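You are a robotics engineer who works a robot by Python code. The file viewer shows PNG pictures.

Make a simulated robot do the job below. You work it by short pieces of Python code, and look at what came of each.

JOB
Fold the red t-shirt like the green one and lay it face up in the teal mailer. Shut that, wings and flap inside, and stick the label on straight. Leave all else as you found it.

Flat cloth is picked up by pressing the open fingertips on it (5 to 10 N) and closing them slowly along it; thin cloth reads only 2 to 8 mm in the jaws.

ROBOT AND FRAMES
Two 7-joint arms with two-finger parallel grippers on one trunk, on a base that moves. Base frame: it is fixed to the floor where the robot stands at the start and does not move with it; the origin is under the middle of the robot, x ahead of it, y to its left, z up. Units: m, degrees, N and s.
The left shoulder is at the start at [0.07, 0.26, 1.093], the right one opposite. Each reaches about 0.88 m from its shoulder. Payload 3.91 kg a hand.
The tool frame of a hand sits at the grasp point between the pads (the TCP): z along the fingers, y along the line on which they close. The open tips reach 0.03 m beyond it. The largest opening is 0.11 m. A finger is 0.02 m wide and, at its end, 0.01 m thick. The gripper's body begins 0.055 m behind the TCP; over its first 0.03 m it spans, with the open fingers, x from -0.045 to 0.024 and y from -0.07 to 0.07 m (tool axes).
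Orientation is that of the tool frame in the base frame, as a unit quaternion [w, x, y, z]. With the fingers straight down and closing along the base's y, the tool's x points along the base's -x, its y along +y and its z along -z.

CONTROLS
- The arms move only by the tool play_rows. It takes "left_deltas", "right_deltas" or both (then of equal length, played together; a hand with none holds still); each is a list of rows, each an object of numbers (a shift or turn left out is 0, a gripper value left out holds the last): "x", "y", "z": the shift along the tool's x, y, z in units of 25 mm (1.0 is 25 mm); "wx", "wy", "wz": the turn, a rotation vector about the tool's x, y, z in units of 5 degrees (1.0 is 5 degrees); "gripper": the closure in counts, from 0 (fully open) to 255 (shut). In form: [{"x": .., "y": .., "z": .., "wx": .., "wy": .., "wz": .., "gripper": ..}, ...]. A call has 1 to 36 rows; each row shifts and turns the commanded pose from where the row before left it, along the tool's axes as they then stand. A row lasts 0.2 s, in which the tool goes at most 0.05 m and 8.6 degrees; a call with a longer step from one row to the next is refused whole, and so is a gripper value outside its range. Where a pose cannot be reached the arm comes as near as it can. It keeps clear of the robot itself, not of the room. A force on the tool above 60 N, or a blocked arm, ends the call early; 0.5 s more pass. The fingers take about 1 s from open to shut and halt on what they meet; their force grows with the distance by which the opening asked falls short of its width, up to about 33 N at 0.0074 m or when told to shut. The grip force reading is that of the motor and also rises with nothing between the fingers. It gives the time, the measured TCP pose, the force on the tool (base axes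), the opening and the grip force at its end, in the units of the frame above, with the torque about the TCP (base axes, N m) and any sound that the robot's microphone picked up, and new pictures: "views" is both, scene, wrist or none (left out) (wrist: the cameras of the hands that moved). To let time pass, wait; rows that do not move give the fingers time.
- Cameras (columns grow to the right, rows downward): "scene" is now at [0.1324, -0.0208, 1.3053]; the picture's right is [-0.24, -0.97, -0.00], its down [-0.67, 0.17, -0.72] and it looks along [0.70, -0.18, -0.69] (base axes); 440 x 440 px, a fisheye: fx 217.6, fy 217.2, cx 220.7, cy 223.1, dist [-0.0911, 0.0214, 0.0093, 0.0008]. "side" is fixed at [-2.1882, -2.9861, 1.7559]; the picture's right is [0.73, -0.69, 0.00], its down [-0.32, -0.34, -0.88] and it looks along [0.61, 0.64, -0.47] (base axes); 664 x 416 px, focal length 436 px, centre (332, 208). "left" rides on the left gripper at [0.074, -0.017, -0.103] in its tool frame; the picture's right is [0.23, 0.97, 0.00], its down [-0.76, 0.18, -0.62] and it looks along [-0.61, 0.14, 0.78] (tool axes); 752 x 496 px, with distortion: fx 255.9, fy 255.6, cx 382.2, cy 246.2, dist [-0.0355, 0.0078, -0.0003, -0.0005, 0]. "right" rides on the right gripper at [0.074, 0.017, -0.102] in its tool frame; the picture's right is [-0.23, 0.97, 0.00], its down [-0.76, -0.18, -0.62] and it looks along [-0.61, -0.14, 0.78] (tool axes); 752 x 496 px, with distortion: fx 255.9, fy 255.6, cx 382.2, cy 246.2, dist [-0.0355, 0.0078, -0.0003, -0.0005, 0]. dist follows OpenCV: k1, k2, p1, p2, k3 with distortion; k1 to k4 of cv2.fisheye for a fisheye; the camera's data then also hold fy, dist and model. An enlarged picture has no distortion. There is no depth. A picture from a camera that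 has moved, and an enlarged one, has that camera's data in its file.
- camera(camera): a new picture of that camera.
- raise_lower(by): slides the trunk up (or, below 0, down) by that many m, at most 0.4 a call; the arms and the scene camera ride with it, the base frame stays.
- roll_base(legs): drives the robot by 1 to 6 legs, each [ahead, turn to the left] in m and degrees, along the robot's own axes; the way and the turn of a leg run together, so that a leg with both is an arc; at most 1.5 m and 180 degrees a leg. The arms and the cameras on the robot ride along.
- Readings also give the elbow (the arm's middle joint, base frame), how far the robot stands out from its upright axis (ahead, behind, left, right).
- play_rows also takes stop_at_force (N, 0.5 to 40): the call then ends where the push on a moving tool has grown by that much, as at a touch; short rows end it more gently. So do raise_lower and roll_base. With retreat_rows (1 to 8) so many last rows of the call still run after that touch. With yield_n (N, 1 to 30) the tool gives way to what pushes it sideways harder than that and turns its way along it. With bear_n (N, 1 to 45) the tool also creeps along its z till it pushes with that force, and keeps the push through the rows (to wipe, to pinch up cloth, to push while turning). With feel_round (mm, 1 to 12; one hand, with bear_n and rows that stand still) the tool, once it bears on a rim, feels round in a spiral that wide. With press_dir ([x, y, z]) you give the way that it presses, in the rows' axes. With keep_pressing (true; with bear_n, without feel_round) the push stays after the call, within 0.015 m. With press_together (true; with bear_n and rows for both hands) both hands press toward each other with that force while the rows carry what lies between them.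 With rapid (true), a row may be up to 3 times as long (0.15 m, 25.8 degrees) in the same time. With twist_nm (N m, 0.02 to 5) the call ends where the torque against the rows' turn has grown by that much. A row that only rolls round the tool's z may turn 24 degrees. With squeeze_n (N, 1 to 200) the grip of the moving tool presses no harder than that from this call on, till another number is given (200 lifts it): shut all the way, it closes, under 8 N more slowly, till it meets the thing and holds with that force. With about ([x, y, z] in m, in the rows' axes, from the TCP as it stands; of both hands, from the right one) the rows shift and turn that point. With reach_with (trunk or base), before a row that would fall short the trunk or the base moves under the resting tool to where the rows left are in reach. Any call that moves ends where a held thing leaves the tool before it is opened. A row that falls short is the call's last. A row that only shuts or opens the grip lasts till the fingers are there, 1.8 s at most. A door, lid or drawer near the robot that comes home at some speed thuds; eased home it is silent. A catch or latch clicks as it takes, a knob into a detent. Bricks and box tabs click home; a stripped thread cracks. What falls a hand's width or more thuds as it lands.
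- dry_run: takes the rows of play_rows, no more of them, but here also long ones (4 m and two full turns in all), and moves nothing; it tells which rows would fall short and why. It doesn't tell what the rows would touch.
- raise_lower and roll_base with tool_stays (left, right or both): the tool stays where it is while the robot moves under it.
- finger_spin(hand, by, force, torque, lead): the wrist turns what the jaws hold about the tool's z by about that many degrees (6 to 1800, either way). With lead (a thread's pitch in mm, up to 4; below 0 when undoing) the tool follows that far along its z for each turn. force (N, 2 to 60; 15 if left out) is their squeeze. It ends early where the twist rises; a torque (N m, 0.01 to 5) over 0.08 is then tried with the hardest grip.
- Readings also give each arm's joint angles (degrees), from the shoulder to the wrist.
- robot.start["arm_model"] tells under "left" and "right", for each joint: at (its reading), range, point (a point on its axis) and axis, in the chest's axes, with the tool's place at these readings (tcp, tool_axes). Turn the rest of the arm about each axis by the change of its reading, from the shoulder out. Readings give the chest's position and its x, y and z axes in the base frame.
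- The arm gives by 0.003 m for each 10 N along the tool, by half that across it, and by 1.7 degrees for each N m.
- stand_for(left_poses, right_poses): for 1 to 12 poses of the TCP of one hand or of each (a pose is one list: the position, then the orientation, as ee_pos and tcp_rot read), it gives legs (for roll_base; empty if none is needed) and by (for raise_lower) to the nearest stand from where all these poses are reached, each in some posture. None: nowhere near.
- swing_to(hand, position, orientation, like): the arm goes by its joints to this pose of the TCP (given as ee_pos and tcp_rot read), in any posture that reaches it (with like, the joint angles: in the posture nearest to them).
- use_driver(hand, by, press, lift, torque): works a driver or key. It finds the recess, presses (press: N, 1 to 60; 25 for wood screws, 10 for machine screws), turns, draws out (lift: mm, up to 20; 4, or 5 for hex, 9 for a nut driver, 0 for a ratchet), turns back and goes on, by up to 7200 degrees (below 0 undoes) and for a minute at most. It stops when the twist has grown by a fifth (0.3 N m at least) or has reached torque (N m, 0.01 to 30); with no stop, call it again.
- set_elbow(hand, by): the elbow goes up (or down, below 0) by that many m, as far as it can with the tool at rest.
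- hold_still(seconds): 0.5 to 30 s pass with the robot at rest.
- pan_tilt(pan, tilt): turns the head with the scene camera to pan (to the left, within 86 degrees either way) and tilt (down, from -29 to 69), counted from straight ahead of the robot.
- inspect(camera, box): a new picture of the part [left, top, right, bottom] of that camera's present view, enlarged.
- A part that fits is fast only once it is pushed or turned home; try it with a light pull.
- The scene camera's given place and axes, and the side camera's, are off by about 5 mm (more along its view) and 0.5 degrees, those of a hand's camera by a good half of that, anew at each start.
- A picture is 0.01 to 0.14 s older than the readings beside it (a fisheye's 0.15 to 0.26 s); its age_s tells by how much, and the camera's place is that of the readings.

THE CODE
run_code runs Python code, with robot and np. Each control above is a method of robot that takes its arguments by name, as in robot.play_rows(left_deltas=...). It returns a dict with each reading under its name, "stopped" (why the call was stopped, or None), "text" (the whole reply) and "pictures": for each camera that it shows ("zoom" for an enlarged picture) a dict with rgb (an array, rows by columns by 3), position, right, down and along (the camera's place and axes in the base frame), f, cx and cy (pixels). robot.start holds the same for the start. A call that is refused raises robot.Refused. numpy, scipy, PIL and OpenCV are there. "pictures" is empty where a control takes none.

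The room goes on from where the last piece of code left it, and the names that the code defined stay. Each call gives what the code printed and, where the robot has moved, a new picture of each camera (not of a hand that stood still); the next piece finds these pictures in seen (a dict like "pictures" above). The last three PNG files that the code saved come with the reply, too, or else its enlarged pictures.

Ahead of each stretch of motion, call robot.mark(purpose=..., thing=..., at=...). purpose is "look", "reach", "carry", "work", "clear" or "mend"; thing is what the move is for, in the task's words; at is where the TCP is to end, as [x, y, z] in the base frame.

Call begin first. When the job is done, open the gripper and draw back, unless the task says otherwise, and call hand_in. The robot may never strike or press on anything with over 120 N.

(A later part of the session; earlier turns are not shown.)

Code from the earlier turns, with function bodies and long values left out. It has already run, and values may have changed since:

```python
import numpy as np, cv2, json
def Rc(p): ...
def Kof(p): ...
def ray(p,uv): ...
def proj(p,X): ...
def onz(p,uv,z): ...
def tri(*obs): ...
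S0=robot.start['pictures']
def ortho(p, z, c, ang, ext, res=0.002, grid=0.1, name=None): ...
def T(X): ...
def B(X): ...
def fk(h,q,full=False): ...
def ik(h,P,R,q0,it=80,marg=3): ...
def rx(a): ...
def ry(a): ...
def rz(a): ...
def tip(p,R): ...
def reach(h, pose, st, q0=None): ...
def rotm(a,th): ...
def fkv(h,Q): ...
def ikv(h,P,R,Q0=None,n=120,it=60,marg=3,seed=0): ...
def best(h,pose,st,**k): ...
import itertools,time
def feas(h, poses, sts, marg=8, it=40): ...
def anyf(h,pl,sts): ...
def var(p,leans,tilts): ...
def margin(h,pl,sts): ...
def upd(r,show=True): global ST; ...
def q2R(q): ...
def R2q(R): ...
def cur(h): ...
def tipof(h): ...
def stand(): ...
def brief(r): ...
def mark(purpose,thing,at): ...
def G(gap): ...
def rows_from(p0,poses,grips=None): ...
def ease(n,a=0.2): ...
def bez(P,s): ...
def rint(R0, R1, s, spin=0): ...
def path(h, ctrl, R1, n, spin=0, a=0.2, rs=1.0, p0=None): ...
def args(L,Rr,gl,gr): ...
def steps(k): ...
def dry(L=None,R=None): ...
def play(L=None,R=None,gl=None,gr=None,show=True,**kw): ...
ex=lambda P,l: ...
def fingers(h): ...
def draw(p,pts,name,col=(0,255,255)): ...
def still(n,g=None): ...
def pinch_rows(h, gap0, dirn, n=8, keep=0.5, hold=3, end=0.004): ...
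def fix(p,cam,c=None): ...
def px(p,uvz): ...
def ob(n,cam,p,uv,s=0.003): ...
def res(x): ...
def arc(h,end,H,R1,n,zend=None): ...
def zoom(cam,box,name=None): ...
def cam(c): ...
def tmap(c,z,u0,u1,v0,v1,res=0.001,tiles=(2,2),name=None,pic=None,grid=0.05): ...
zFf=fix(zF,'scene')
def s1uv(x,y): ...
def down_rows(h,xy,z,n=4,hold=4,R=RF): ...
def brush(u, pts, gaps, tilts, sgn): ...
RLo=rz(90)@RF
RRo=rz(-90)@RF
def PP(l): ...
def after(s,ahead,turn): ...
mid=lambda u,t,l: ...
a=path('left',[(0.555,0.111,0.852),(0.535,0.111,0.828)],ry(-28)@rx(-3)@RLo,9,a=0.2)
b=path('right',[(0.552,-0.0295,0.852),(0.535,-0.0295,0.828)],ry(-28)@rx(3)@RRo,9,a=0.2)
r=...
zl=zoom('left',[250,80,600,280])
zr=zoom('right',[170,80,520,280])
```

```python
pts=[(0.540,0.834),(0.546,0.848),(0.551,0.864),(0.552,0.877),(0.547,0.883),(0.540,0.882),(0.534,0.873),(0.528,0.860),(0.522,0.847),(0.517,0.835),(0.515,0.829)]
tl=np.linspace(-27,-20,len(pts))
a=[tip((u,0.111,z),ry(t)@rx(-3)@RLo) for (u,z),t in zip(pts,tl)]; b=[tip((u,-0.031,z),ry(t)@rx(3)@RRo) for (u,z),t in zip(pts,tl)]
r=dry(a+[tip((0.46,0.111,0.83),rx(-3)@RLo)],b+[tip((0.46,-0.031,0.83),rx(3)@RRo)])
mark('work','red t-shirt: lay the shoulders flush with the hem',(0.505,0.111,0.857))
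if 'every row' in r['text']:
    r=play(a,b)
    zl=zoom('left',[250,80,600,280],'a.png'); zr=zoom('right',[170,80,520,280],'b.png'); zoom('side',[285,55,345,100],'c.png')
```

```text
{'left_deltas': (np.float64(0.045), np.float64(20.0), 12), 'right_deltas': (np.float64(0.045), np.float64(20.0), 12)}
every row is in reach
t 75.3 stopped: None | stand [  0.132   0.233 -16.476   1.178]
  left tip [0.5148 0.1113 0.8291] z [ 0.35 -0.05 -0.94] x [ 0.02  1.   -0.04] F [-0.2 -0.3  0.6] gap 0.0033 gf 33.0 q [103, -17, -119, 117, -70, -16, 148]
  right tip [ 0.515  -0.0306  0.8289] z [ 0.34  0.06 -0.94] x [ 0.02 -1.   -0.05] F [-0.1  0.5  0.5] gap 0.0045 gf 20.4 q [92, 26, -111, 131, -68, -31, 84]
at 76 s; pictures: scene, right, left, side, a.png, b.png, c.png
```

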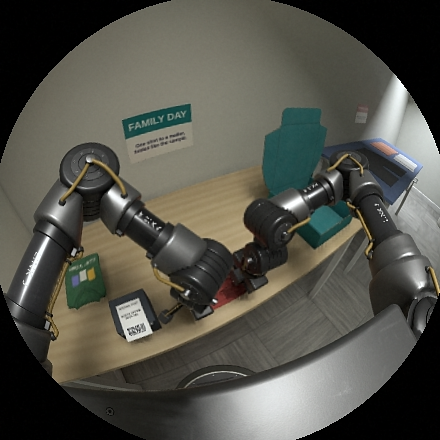

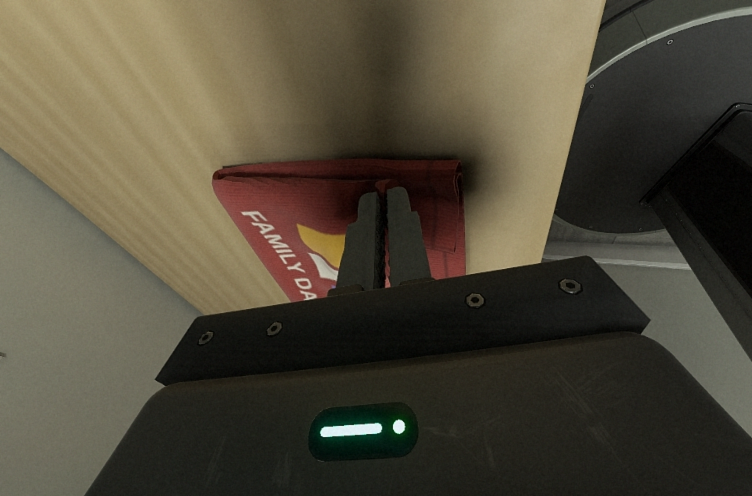

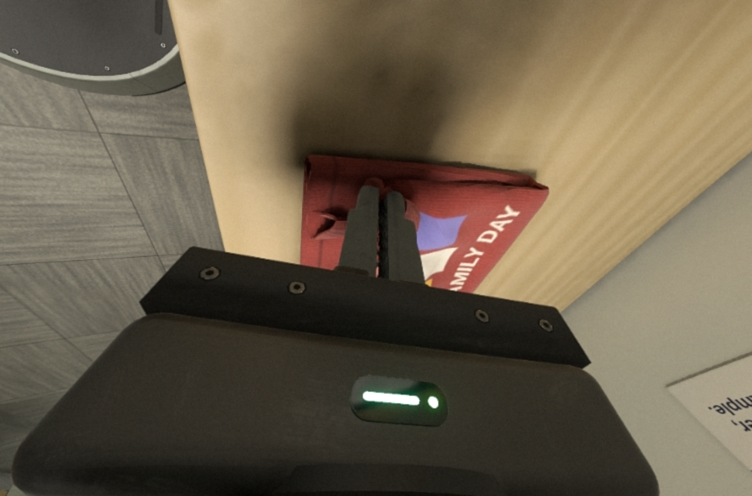

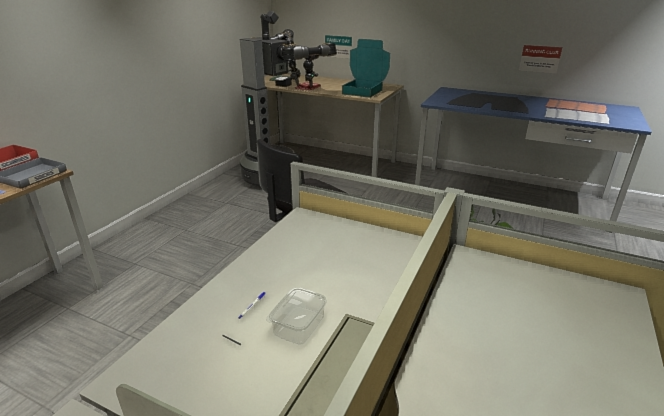

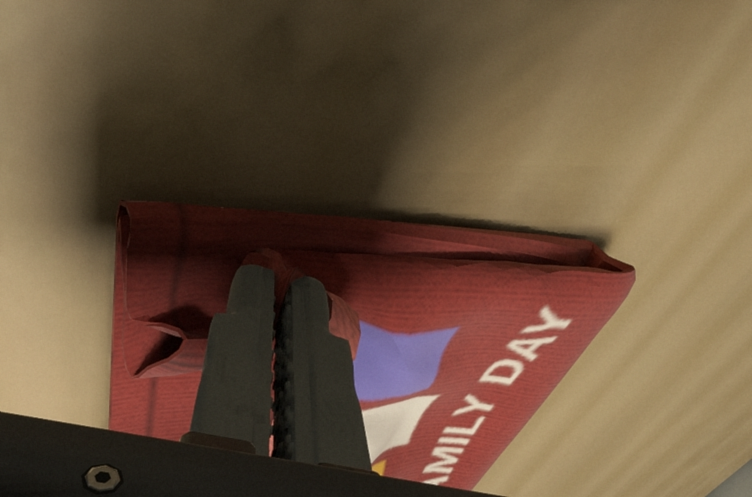

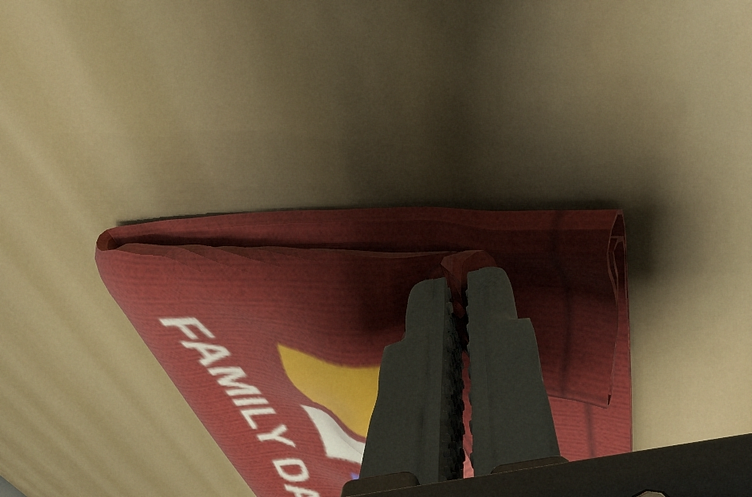

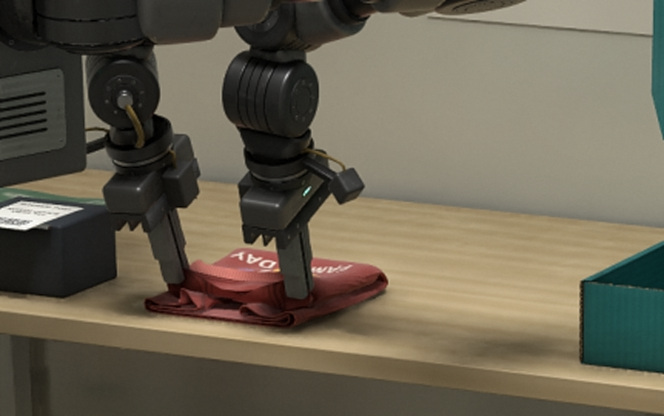

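```python
def brushu(v,R0,pts,gaps,tilts,lean):
    out=[]
    for (u,z),g,t in zip(pts,gaps,tilts):
        R=ry(t)@rx(lean)@R0; y=R[:,1]*(-np.sign(R[0,1]))   # toward -u
        out.append(tip(np.array([u,v,z])+y*g/2,R))
    return out
pts=[(0.517,0.829),(0.517,0.828),(0.516,0.826),(0.514,0.8245),(0.507,0.826),(0.499,0.831),(0.491,0.834),(0.483,0.833),(0.474,0.828),(0.466,0.826),(0.462,0.836),(0.472,0.852),(0.49,0.856)]
gaps=[0.012,0.018,0.022]+[0.022]*8+[0.032,0.040]; tl=[-15,-9,-4,0]+[0]*9
a=brushu(0.109,RLo,pts,gaps,tl,-2); b=brushu(-0.029,RRo,pts,gaps,tl,2)
r=dry(a,b)
mark('clear','red t-shirt, shoulders',(0.47,0.109,0.886))
if 'every row' in r['text']:
    r=play(a,b,gl=[G(g) for g in gaps],gr=[G(g) for g in gaps])
    zl=zoom('left',[250,80,600,280],'a.png'); zr=zoom('right',[170,80,520,280],'b.png'); zoom('side',[285,55,345,100],'c.png')
```

```text
{'left_deltas': (np.float64(0.017), np.float64(6.0), 13), 'right_deltas': (np.float64(0.017), np.float64(6.0), 13)}
every row is in reach
t 79.5 stopped: None | stand [  0.132   0.233 -16.482   1.178]
  left tip [0.4701 0.109  0.8561] z [-0.01 -0.04 -1.  ] x [-0.    1.   -0.04] F [0.  0.1 0.2] gap 0.0402 gf 0.0 q [103, -7, -111, 116, -63, 1, 138]
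  right tip [ 0.4708 -0.0281  0.856 ] z [-0.    0.03 -1.  ] x [-0.   -1.   -0.03] F [-0.2 -0.2 -0.2] gap 0.0405 gf 0.1 q [99, 24, -110, 128, -70, -3, 86]
at 80 s; pictures: scene, right, left, side, a.png, b.png, c.png
```

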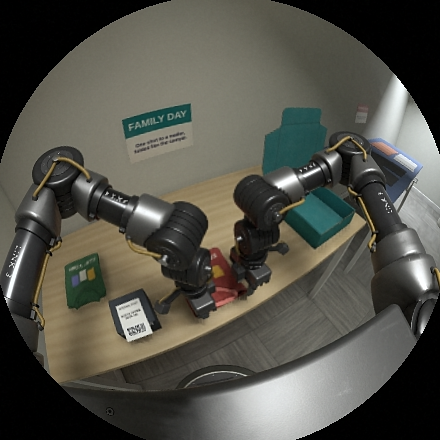

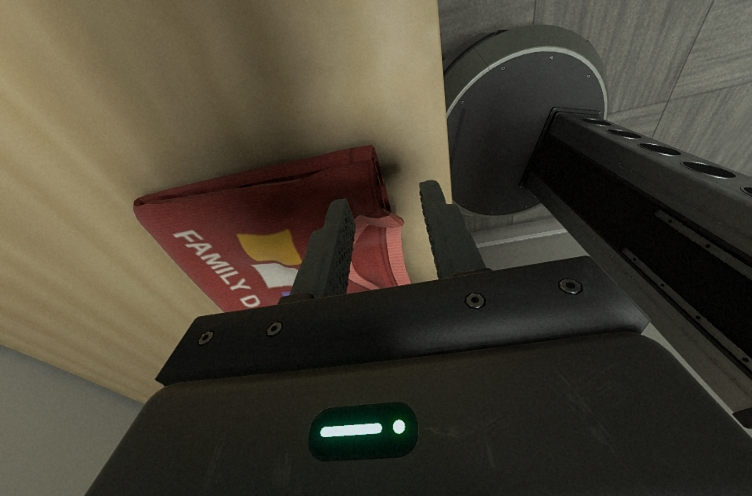

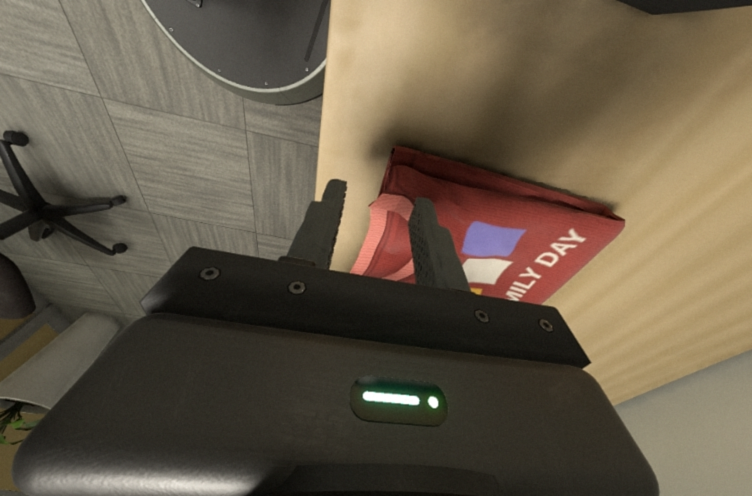

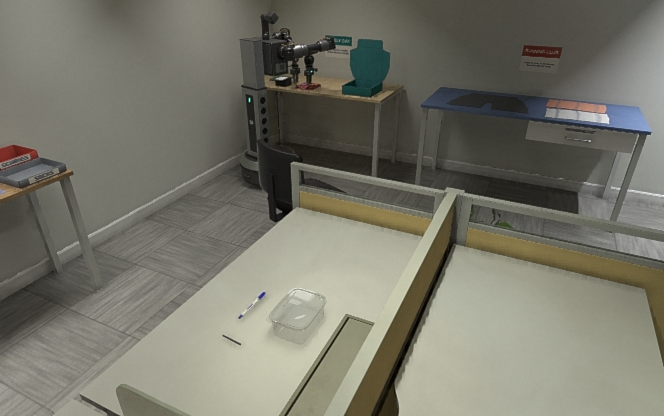

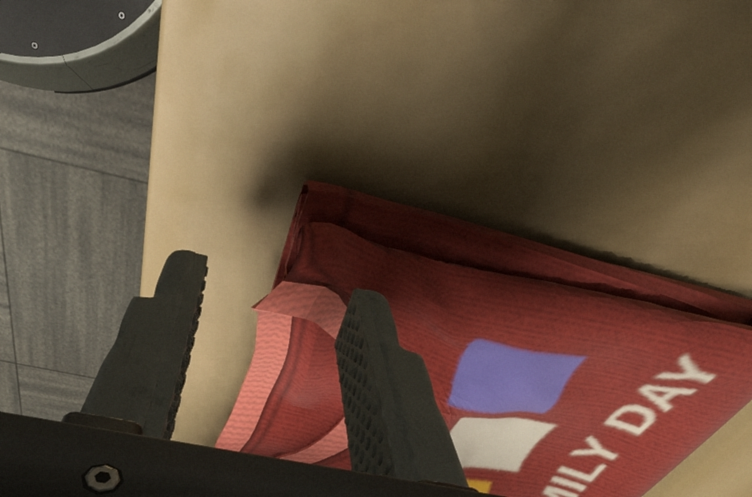

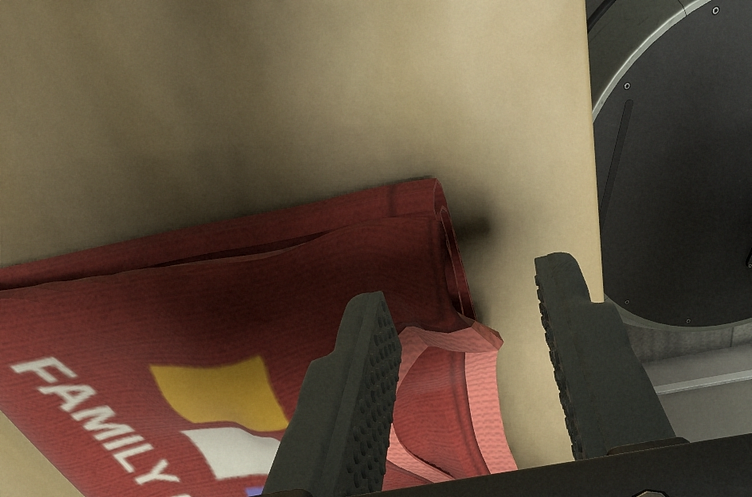

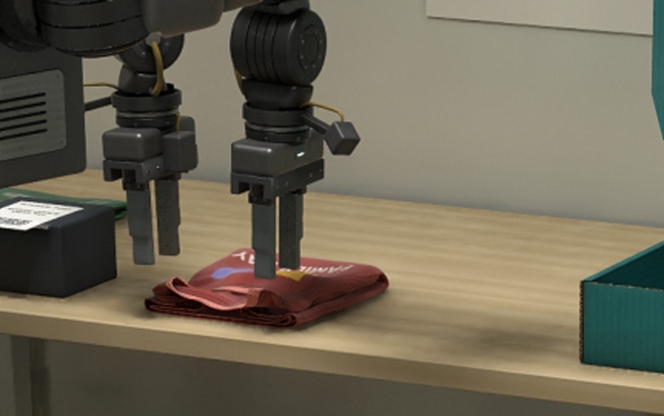

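```python
m=tmap('scene',0.818,0.42,0.74,-0.12,0.2,res=0.0005,name='a.png',tiles=(2,2),grid=0.02)
m=tmap('left',0.818,0.42,0.74,-0.12,0.2,res=0.0005,name='b.png',tiles=(2,2),grid=0.02)
m=tmap('right',0.818,0.42,0.74,-0.12,0.2,res=0.0005,name='c.png',tiles=(2,2),grid=0.02)
print('L hem corner',T(onz(zl,[(304,184)],0.806)),'L shoulder',T(onz(zl,[(312,224)],0.818)),'R hem',T(onz(zr,[(436,178)],0.806)),'R shoulder',T(onz(zr,[(441,208)],0.818)))
pl=cam('left');pr=cam('right')
print('yellow corner',T(tri((pl,(479,290)),(pr,(301,265)))[0]))
```

```text
L hem corner [[0.4752 0.1269 0.806 ]] L shoulder [[0.4799 0.1187 0.818 ]] R hem [[ 0.4744 -0.0473  0.806 ]] R shoulder [[ 0.4739 -0.0415  0.818 ]]
yellow corner [0.5696 0.0332 0.8345]
at 80 s; pictures: a.png, b.png, c.png
```

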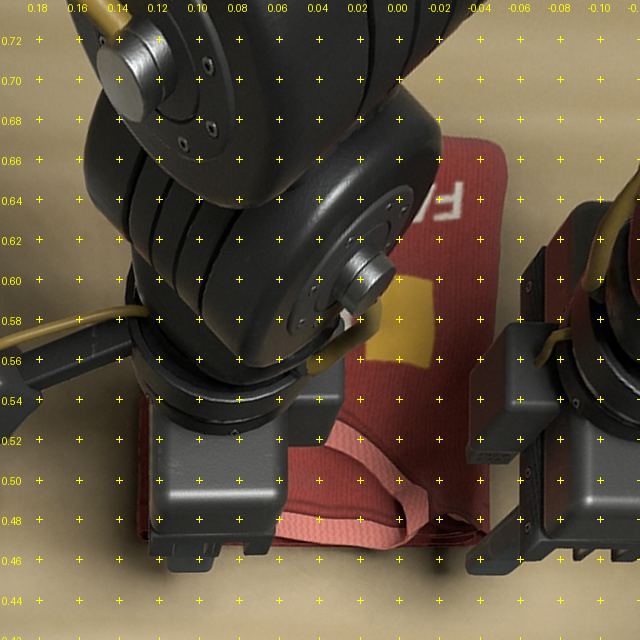

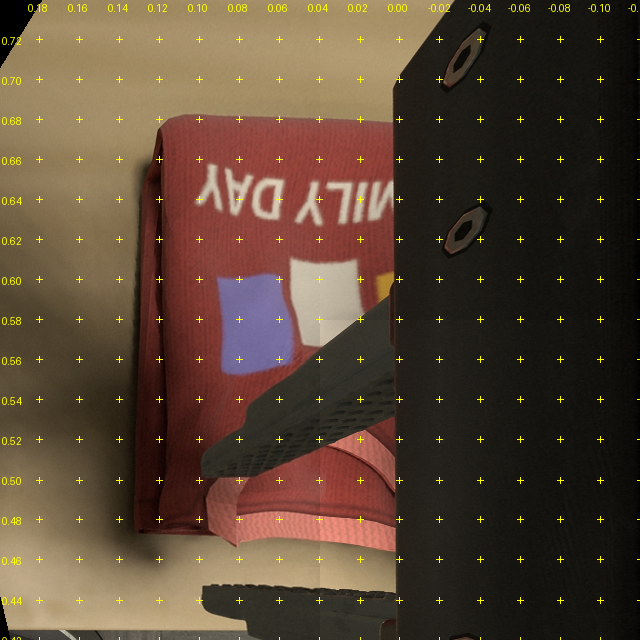

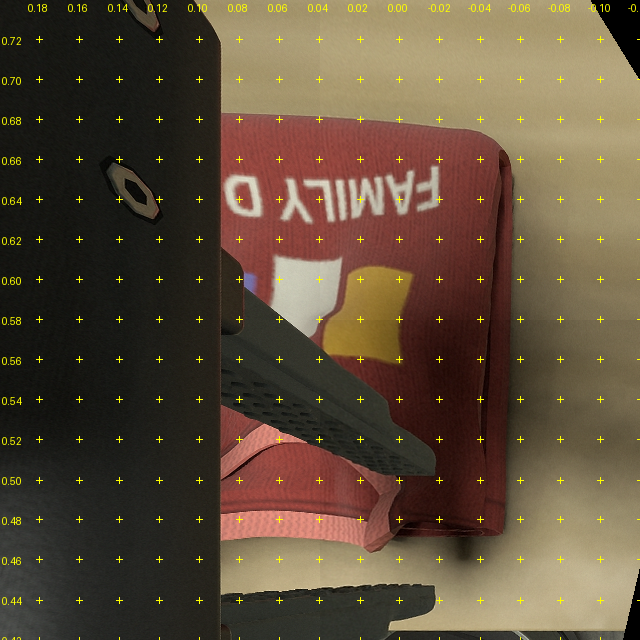

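```python
mark('reach','folded red t-shirt, near corners',(0.531,0.106,0.84))
def down2(h,xy,z,R,g,n=6,hold=6):
    t=tipof(h); P=path(h,[(xy[0],xy[1],t[2]+0.002),(xy[0],xy[1],t[2]-0.005),(xy[0],xy[1],z)],R,n,a=0,rs=0.6)
    return rows_from(cur(h),P,[G(g)]*n)+still(hold)
a=down2('left',(0.513,0.106),0.828,RLo,0.052)+pinch_rows('left',0.052,(1,0,0),n=9,end=0.007)
b=down2('right',(0.510,-0.031),0.828,RRo,0.052)+pinch_rows('right',0.052,(1,0,0),n=9,end=0.007)
r=upd(robot.play_rows(left_deltas=a,right_deltas=b,bear_n=9))
zl=zoom('left',[280,100,480,260],'a.png'); zr=zoom('right',[280,120,480,280],'b.png'); zoom('side',[285,55,345,100],'c.png');
```

```text
t 84.6 stopped: None | stand [  0.13    0.233 -16.482   1.178]
  left tip [0.5334 0.1049 0.8095] z [ 0.   -0.01 -1.  ] x [-0.    1.   -0.01] F [-2.6 -1.4  9.6] gap 0.0081 gf 20.1 q [98, -5, -116, 103, -62, 2, 123]
  right tip [ 0.5313 -0.0294  0.8088] z [-0.  0. -1.] x [ 0.01 -1.   -0.  ] F [-1.9 -0.1  7.3] gap 0.0102 gf 30.8 q [94, 19, -112, 110, -69, -4, 73]
at 85 s; pictures: scene, right, left, side, a.png, b.png, c.png
```

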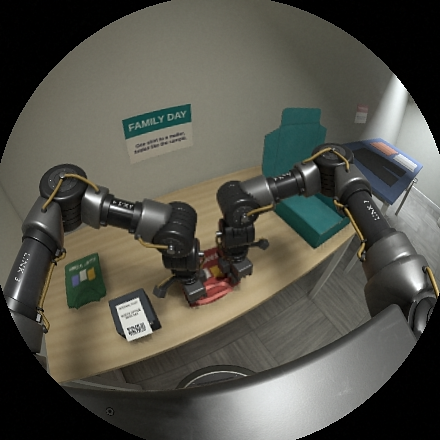

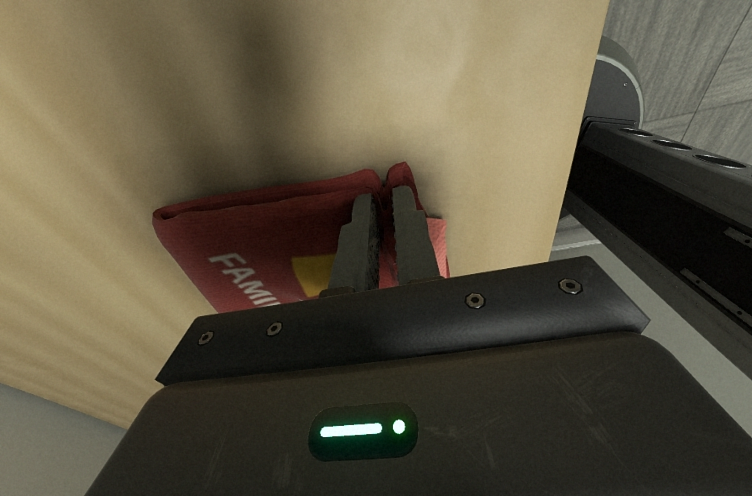

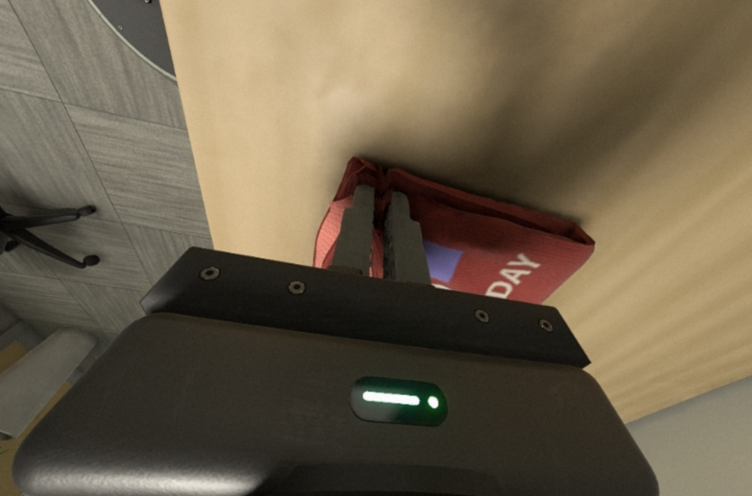

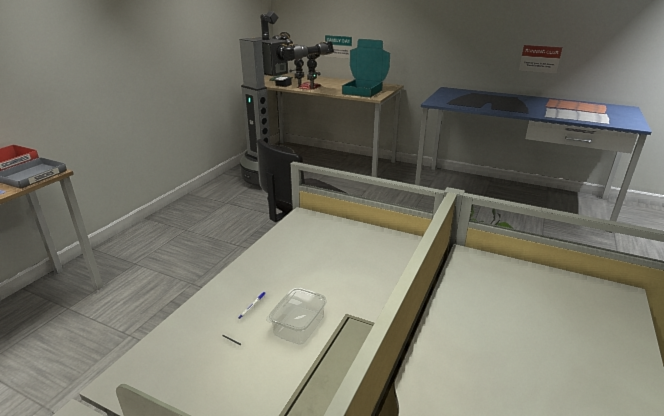

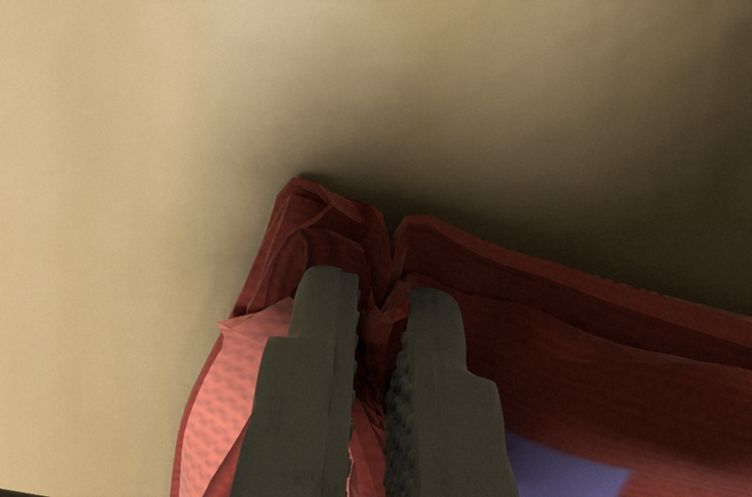

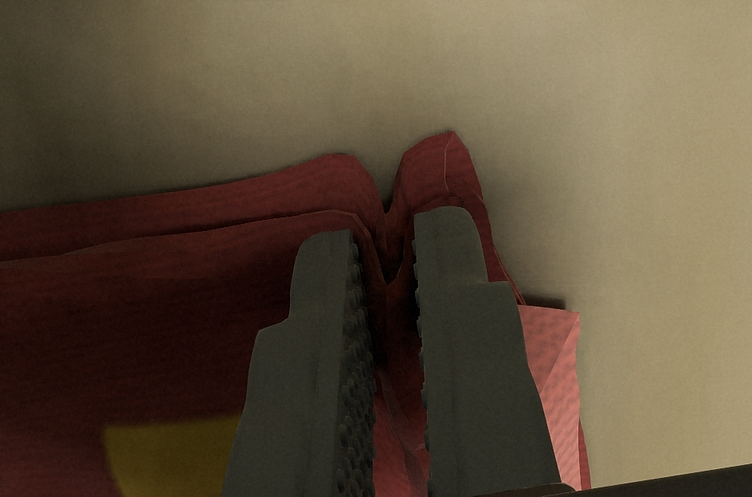

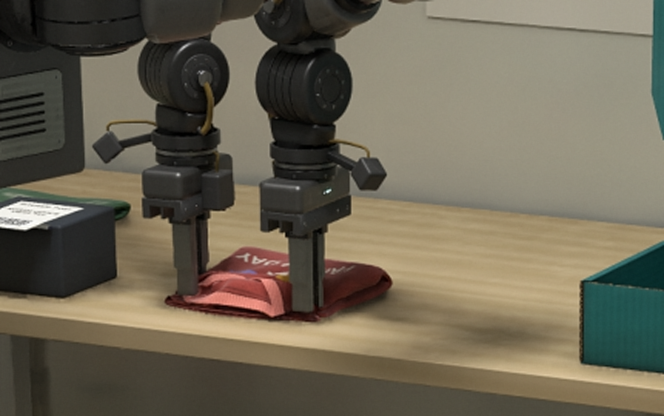

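```python
BX=dict(u=0.770,v=-0.501,z=0.878,half=0.125,yaw=0.0)
def lidax(th):
    t=np.radians(th); Rb=rz(BX['yaw']); return Rb@np.array([-np.cos(t),0,np.sin(t)]),Rb@np.array([-np.sin(t),0,-np.cos(t)]),Rb@np.array([0,1.,0])
def wingpose(s,th,ph,beta=30,D=0.261,W=0.045,back=0.0,off=0.0):
    d,nin,e=lidax(th); e=e*s; f=np.radians(ph); b=np.radians(beta); w=np.cos(f)*e+np.sin(f)*nin
    z=-(np.cos(b)*d+np.sin(b)*w); x=np.sin(b)*d-np.cos(b)*w; R=np.array([x,np.cross(z,x),z]).T
    nw=-np.sin(f)*e+np.cos(f)*nin     # the wing's inner normal
    return (np.array([BX['u'],BX['v'],BX['z']])+e*BX['half']+d*D+w*W-z*back+nw*off,R)
S6=np.array([[110,10,-125,85,-50,20,0],[100,-5,-110,110,-60,0,0],[80,20,-90,110,-60,-20,0],[110,30,-135,120,-10,0,0.],[60,50,-70,110,0,-30,0.],[50,20,-70,120,-60,-50,0.],[30,40,-40,120,-20,-60,0]])
SEEDS=np.vstack([S6+[0,0,0,0,0,0,q] for q in(-110,0,110)])
c=list(itertools.product([0.0,0.05,0.1,0.15,0.2],[-0.501],[0],[1.1,1.18,1.26,1.34]))
PW=[('left',tip((0.735,-0.433,1.0),ry(-35)@RLo)),('left',tip((0.56,-0.433,0.812),RLo)),
 ('left',wingpose(1,90,0,back=0.06)),('left',wingpose(1,90,0)),('left',wingpose(1,90,50)),('left',wingpose(1,90,95)),('left',wingpose(1,60,92)),('left',wingpose(1,45,90)),('left',wingpose(1,28,90)),('left',wingpose(1,28,90,back=0.05))]
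A=np.array([margin(h,[p],c) for h,p in PW]).T
for s,a in zip(c,A): print(s,a.astype(int))
for h,p in PW: print(best(h,p,(0.1,-0.501,0,1.26)))
```

```text
(0.0, -0.501, 0, 1.1) [16 16  0  0 16 16 16  8  8  0]
(0.0, -0.501, 0, 1.18) [16 16  0  0 16 16 16 12 16  8]
(0.0, -0.501, 0, 1.26) [16 16  0  0 16 16 16 16  8 12]
(0.0, -0.501, 0, 1.34) [16 16  0  0 16 16 16 16  8  8]
(0.05, -0.501, 0, 1.1) [16 16  0  0 16 16 12  0  0  0]
(0.05, -0.501, 0, 1.18) [16 16  0  4 16 16 12  4  8  4]
(0.05, -0.501, 0, 1.26) [16 16  4 12 16 16 12  8 12 12]
(0.05, -0.501, 0, 1.34) [16 16 12 16 16 16 16 16  8  8]
(0.1, -0.501, 0, 1.1) [16 16  0  8 16 16  4  0  0  0]
(0.1, -0.501, 0, 1.18) [16 16 12 16 16 16  0  0  4  0]
(0.1, -0.501, 0, 1.26) [16 16 16 16 16 16  4  0 12 12]
(0.1, -0.501, 0, 1.34) [16 16 16 16 16 16 12 12  8  8]
(0.15, -0.501, 0, 1.1) [16 16 12 16 16 16  0  0  0  0]
(0.15, -0.501, 0, 1.18) [16 16 16 16 16 16  0  0  0  0]
(0.15, -0.501, 0, 1.26) [16 16 16 16 16 16  0  0 12 12]
(0.15, -0.501, 0, 1.34) [16 16 16 16 16 16  4  8  8  8]
(0.2, -0.501, 0, 1.1) [16 12 16 16 16 16  0  0  0  0]
(0.2, -0.501, 0, 1.18) [16 16 16 16 16 16  0  0  0  0]
(0.2, -0.501, 0, 1.26) [16 16 16 16 16 16  0  0  8  8]
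(0.2, -0.501, 0, 1.34) [16 16 16 16 16 16  0  4  8  8]
ok n=39 marg 21 [ 106.    6. -117.   97.  -63.  -22.   90.] elbow z -0.28..0.17 best 0.09
ok n=19 marg 23 [  87.    6. -119.   96.  -61.   -6.   90.] elbow z -0.11..0.04 best -0.04
ok n=19 marg 22 [ 118.   20. -125.   58.  -55.   58. -128.] elbow z 0.13..0.18 best 0.15
ok n=21 marg 24 [ 113.   20. -123.   63.  -49.   50. -121.] elbow z 0.08..0.16 best 0.13
ok n=23 marg 33 [ 116.   29. -113.   96.  -51.    7.  -59.] elbow z 0.03..0.22 best 0.14
ok n=20 marg 23 [ 124.   10. -124.   98.  -60.   -0.    1.] elbow z 0.13..0.25 best 0.20
ok n=24 marg 6 [  22.   -7.  -14.  138.  -53. -109. -120.] elbow z -0.34..0.06 best -0.34
ok n=25 marg 3 [ -9. -20. -34. 141.  53. -43. 122.] elbow z -0.36..-0.35 best -0.35
ok n=24 marg 14 [-26.  -9. -25. 126.  18.  -7. 158.] elbow z -0.37..-0.32 best -0.35
ok n=24 marg 14 [-35.  -8. -27. 130.  17.  -1. 157.] elbow z -0.37..-0.29 best -0.32
at 85 s; pictures: none, as the robot has not moved
```

```python
mark('carry','folded red t-shirt to the teal mailer',(0.56,-0.433,0.845))
pl_,pr_=tipof('left'),tipof('right')
a=path('left',[pl_+[0,0,0.04],pl_+[0.015,0.003,0.075]],RLo,7); b=path('right',[pr_+[0,0,0.04],pr_+[0.015,0.002,0.075]],RRo,7)
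r=play(a,b)
zl=zoom('left',[250,80,600,280],'a.png'); zr=zoom('right',[170,80,520,280],'b.png'); zoom('side',[285,55,345,100],'c.png');
```

```text
t 87.0 stopped: None | stand [  0.132   0.233 -16.482   1.177]
  left tip [0.5505 0.1079 0.8807] z [-0.  0. -1.] x [-0.  1.  0.] F [ 0.3 -0.2 -0.2] gap 0.0078 gf 18.9 q [106, -2, -111, 104, -66, 10, 122]
  right tip [ 0.5472 -0.0294  0.8801] z [-0.  0. -1.] x [-0. -1. -0.] F [-0.6  0.4 -0.2] gap 0.0102 gf 30.0 q [104, 19, -111, 111, -70, 6, 75]
at 88 s; pictures: scene, right, left, side, a.png, b.png, c.png
```

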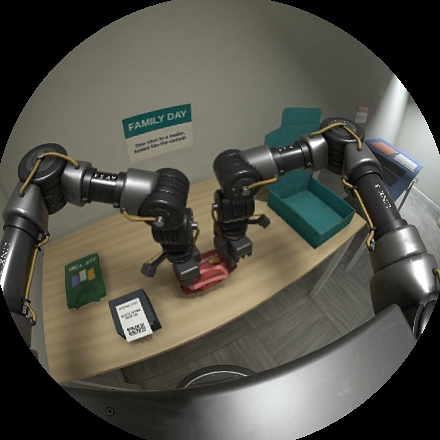

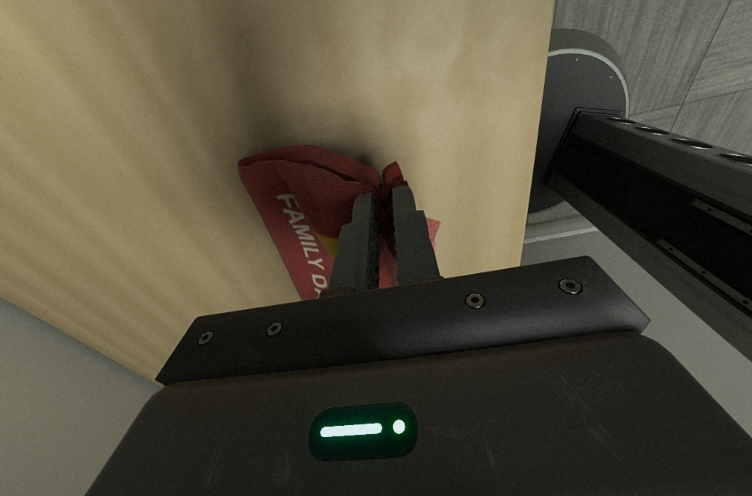

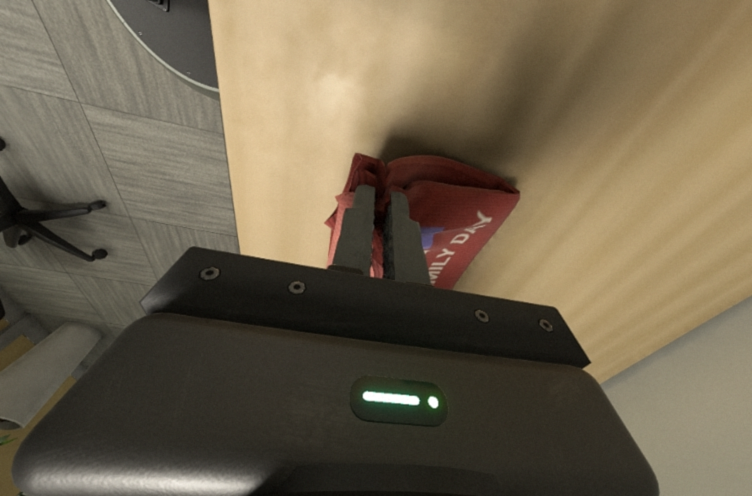

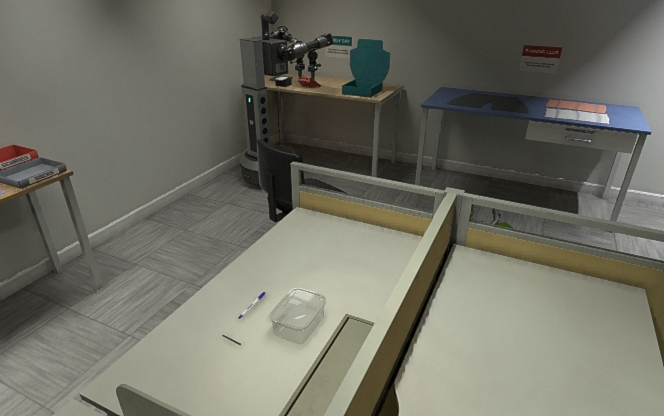

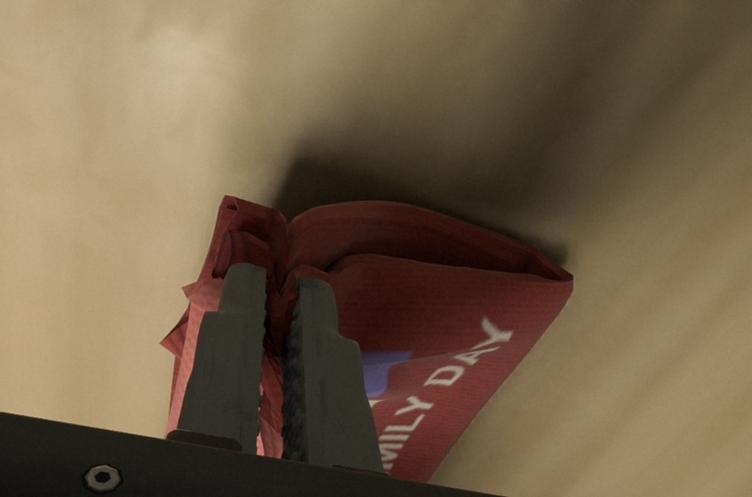

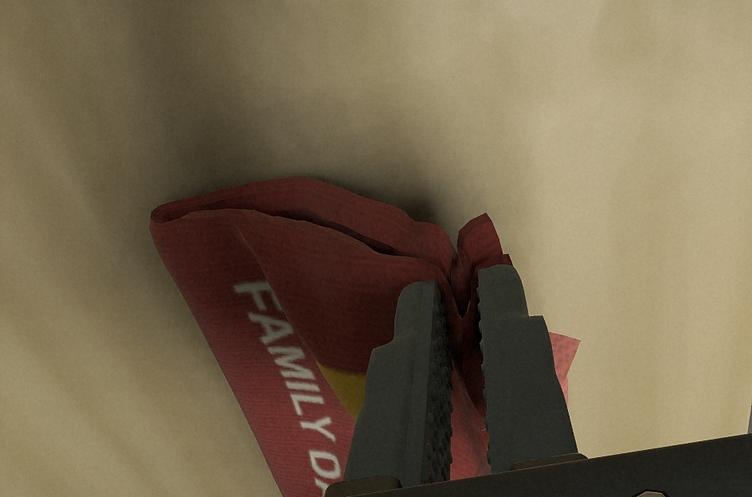

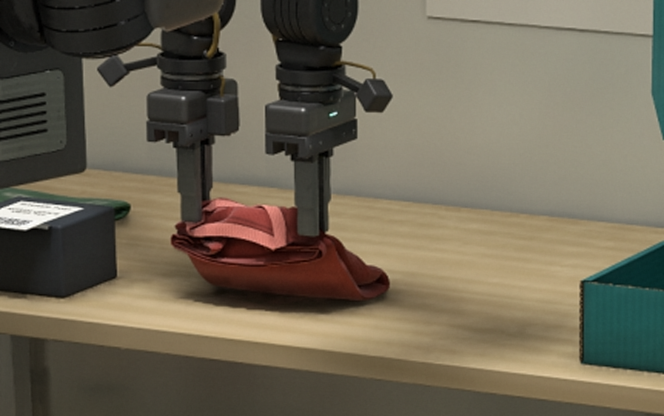

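```python
print('blue table',T(onz(zFf,[(245,220),(340,195)],0.8)),T(onz(fix(S0['scene'],'scene'),[(356,176),(399,148),(264,131)],0.8)))
print('side view',T(onz(S0['side'],[(420,107),(655,133),(440,88)],0.8)), T(onz(S0['side'],[(417,186)],0.0)))
print('chair',T(onz(pl,[(45,212),(124,200),(122,250),(18,138)],0.05)))
pl_,pr_=tipof('left'),tipof('right'); c0=(pl_+pr_)/2; hw=np.linalg.norm(pl_-pr_)/2+0.001; print(hw)
n=9; s=ease(n); C=bez([c0,c0+[0.02,0,0.05],(0.60,0.045,0.985)],s)
a=[tip(c+[0,hw,0],RLo) for c in C]; b=[tip(c-[0,hw,0],RRo) for c in C]
r=dry(a,b)
if 'every row' in r['text']:
    r=play(a,b); r=upd(robot.raise_lower(by=0.11))
    zoom('side',[280,35,355,100],'c.png'); zoom('scene',[160,215,280,335],'a.png')
```

```text
blue table [[ 1.1125 -1.1546  0.8   ]
 [ 1.0832 -1.6999  0.8   ]] [[ 0.4081 -1.2207  0.8   ]
 [ 0.3631 -2.7361  0.8   ]
 [ 1.1408 -1.1733  0.8   ]]
side view [[ 0.4505 -1.0993  0.8   ]
 [ 0.4787 -2.7572  0.8   ]
 [ 1.2259 -1.086   0.8   ]] [[ 0.6274 -1.0986  0.    ]]
chair [[-0.9354 -0.7793  0.05  ]
 [-0.5353 -0.6175  0.05  ]
 [-0.675  -0.9556  0.05  ]
 [-0.8215 -0.4138  0.05  ]]
0.06967860883573586
{'left_deltas': (np.float64(0.015), np.float64(0.3), 9), 'right_deltas': (np.float64(0.015), np.float64(0.3), 9)}
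every row is in reach
t 90.6 stopped: None | stand [  0.132   0.233 -16.482   1.178]
  left tip [0.6004 0.1142 0.9848] z [ 0.  0. -1.] x [-0.  1.  0.] F [ 0.  -0.5 -0.5] gap 0.0078 gf 18.6 q [116, 2, -108, 98, -70, 24, 113]
  right tip [ 0.6    -0.0239  0.9854] z [ 0.   -0.01 -1.  ] x [ 0.   -1.    0.01] F [-0.2  0.5 -0.1] gap 0.0102 gf 30.9 q [117, 13, -113, 99, -70, 23, 68]
t 92.6 stopped: None | stand [  0.133   0.232 -16.482   1.287]
  left tip [0.6002 0.1138 1.0943] z [-0.  0. -1.] x [-0.  1.  0.] F [ 0.1 -0.6 -0.4] gap 0.0078 gf 18.3 q [117, 2, -109, 98, -69, 24, 113]
  right tip [ 0.6001 -0.0242  1.0941] z [ 0.   -0.01 -1.  ] x [ 0.   -1.    0.01] F [-0.5  0.6 -0.4] gap 0.0102 gf 30.6 q [117, 13, -114, 99, -70, 23, 68]
at 93 s; pictures: scene, right, left, side, c.png, a.png
```

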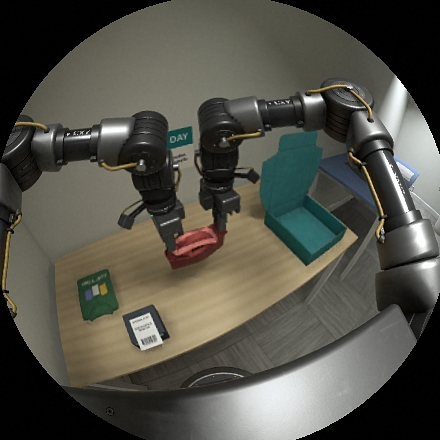

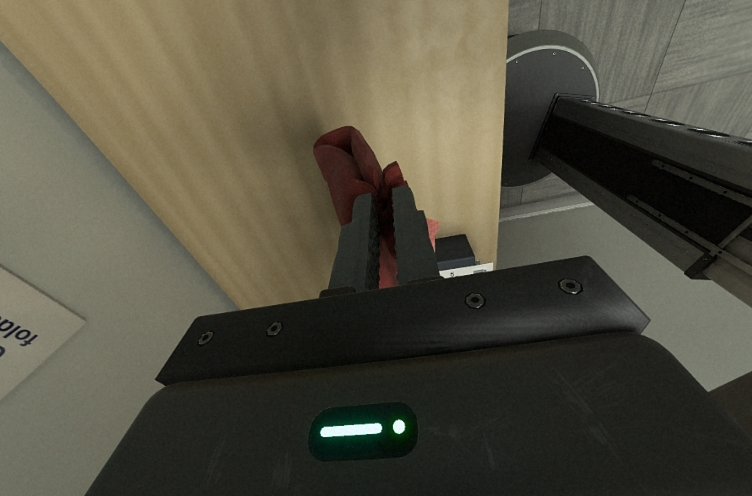

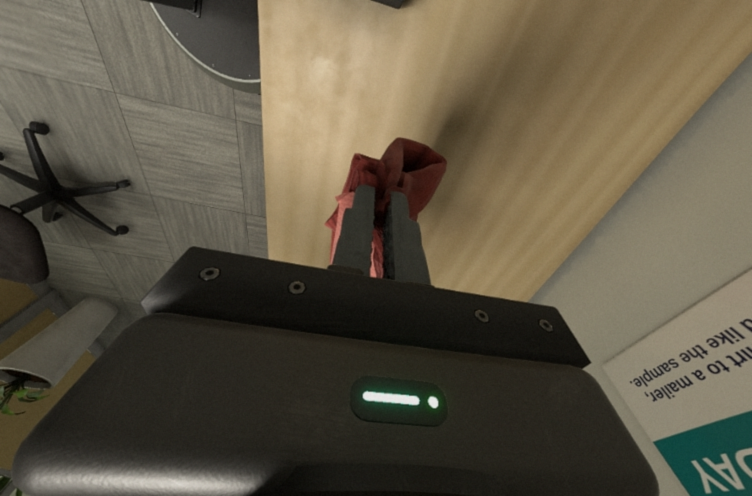

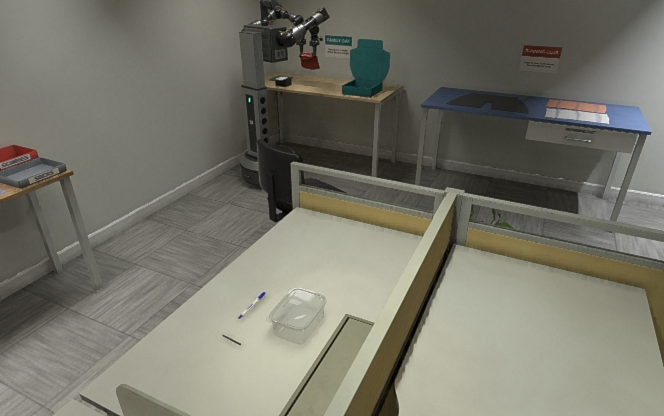

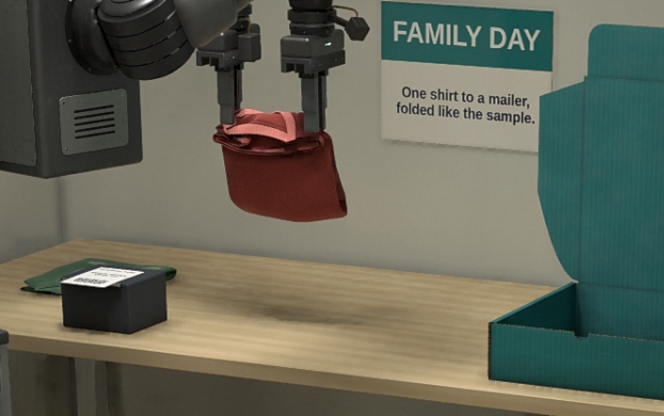

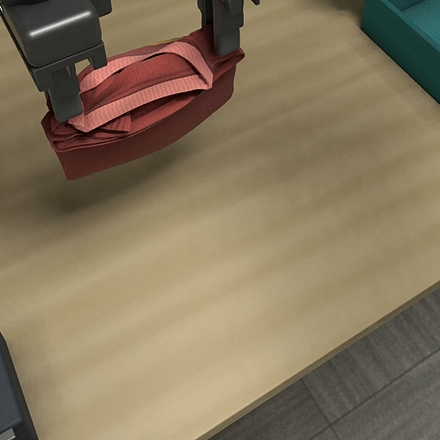

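```python
st=stand(); d=np.array([0.07-st[0],-0.501-st[1]]); hd=np.degrees(np.arctan2(d[1],d[0]))
r=upd(robot.roll_base(legs=[[0,float(hd-st[2])],[float(np.hypot(*d)),0],[0,float(-hd)]]))
zoom('side',[320,35,400,105],'c.png');
```

```text
t 107.2 stopped: None | stand [ 0.049 -0.502 -1.91   1.287]
  left tip [ 0.5315 -0.4988  1.0948] z [-0.  0. -1.] x [-0.25  0.97  0.  ] F [-0.1 -0.5 -0.4] gap 0.0063 gf 14.1 q [117, 2, -108, 98, -69, 24, 113]
  right tip [ 0.5652 -0.6323  1.0954] z [-0.   -0.01 -1.  ] x [ 0.25 -0.97  0.01] F [-0.4  0.1 -0.3] gap 0.0078 gf 22.8 q [117, 13, -113, 99, -70, 24, 68]
at 108 s; pictures: scene, right, left, side, c.png
```

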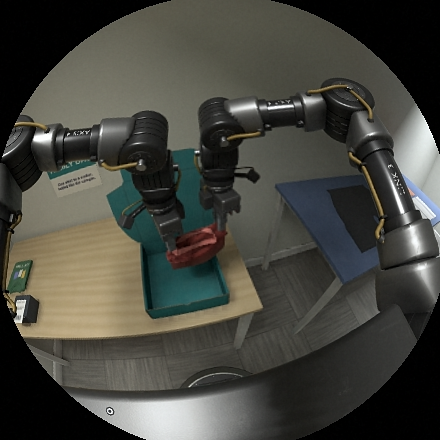

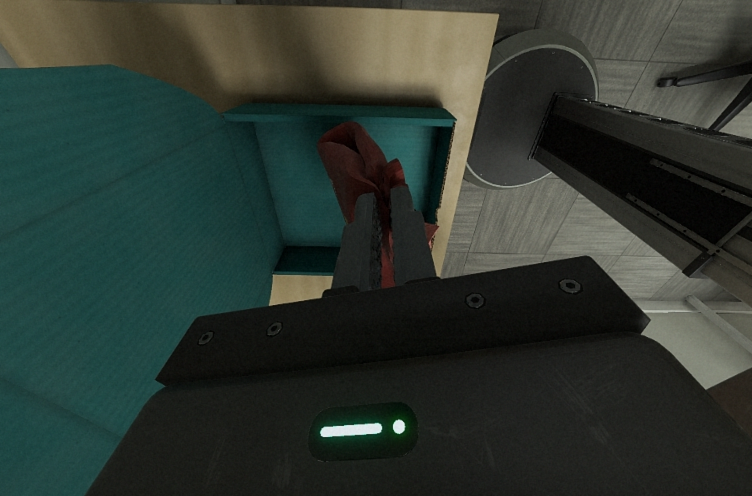

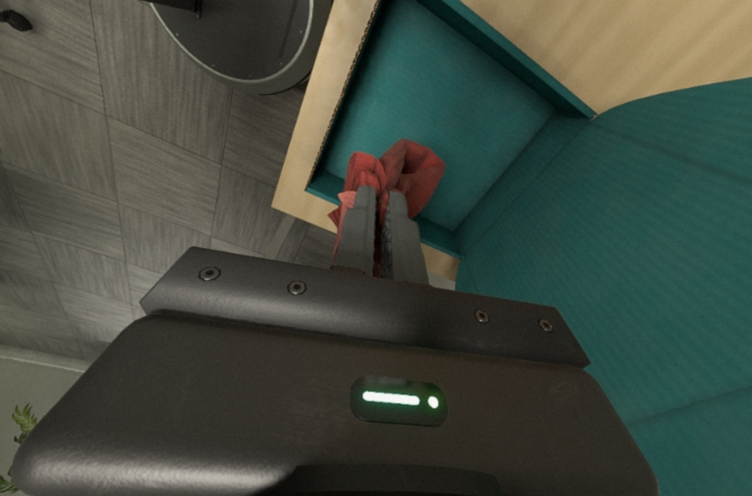

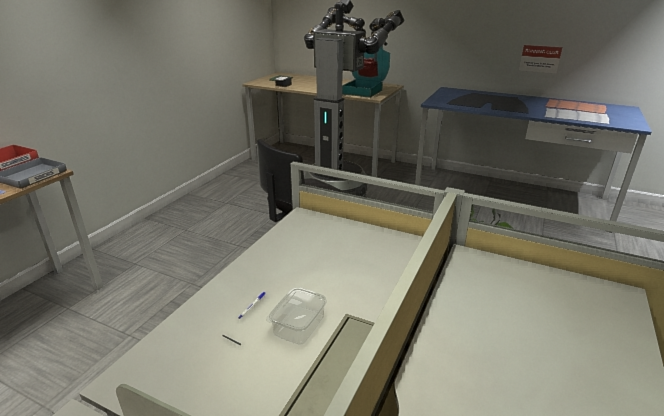

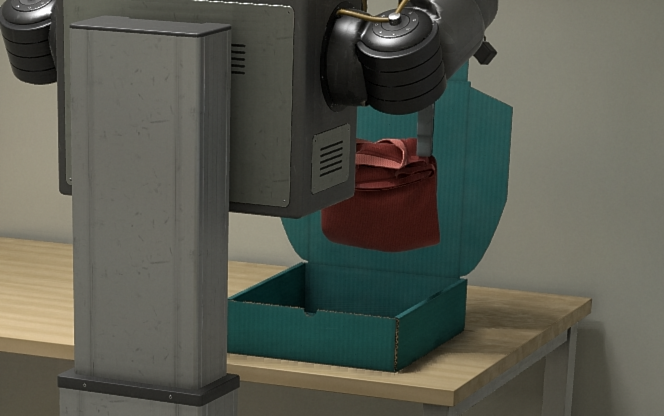

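```python
S4={c:cam(c) for c in('left','right','scene')}
zoom('left',[300,120,470,250],'a.png'); zoom('right',[290,110,460,250],'b.png'); zS4=zoom('scene',[135,215,245,325],'c.png')
print('L view floor',T(onz(S4['left'],[(557,110),(452,232),(326,170)],0.803)),'rim',T(onz(S4['left'],[(597,116),(306,190)],0.878)))
print('R view floor',T(onz(S4['right'],[(254,123),(285,246)],0.803)),'rim',T(onz(S4['right'],[(456,119),(224,113),(273,273)],0.878)))
print('packet bottom',T(tri((S4['left'],(435,195)),(S4['right'],(340,135)))[0]))
```

```text
L view floor [[ 0.7706 -0.3708  0.803 ]
 [ 0.7674 -0.6321  0.803 ]
 [ 0.4915 -0.6279  0.803 ]] rim [[ 0.7752 -0.3607  0.878 ]
 [ 0.4766 -0.6374  0.878 ]]
R view floor [[ 0.7666 -0.6098  0.803 ]
 [ 0.768  -0.3657  0.803 ]] rim [[ 0.4736 -0.6378  0.878 ]
 [ 0.7669 -0.6382  0.878 ]
 [ 0.7703 -0.3583  0.878 ]]
packet bottom [ 0.6564 -0.5843  0.8138]
at 112 s; pictures: a.png, b.png, c.png
```

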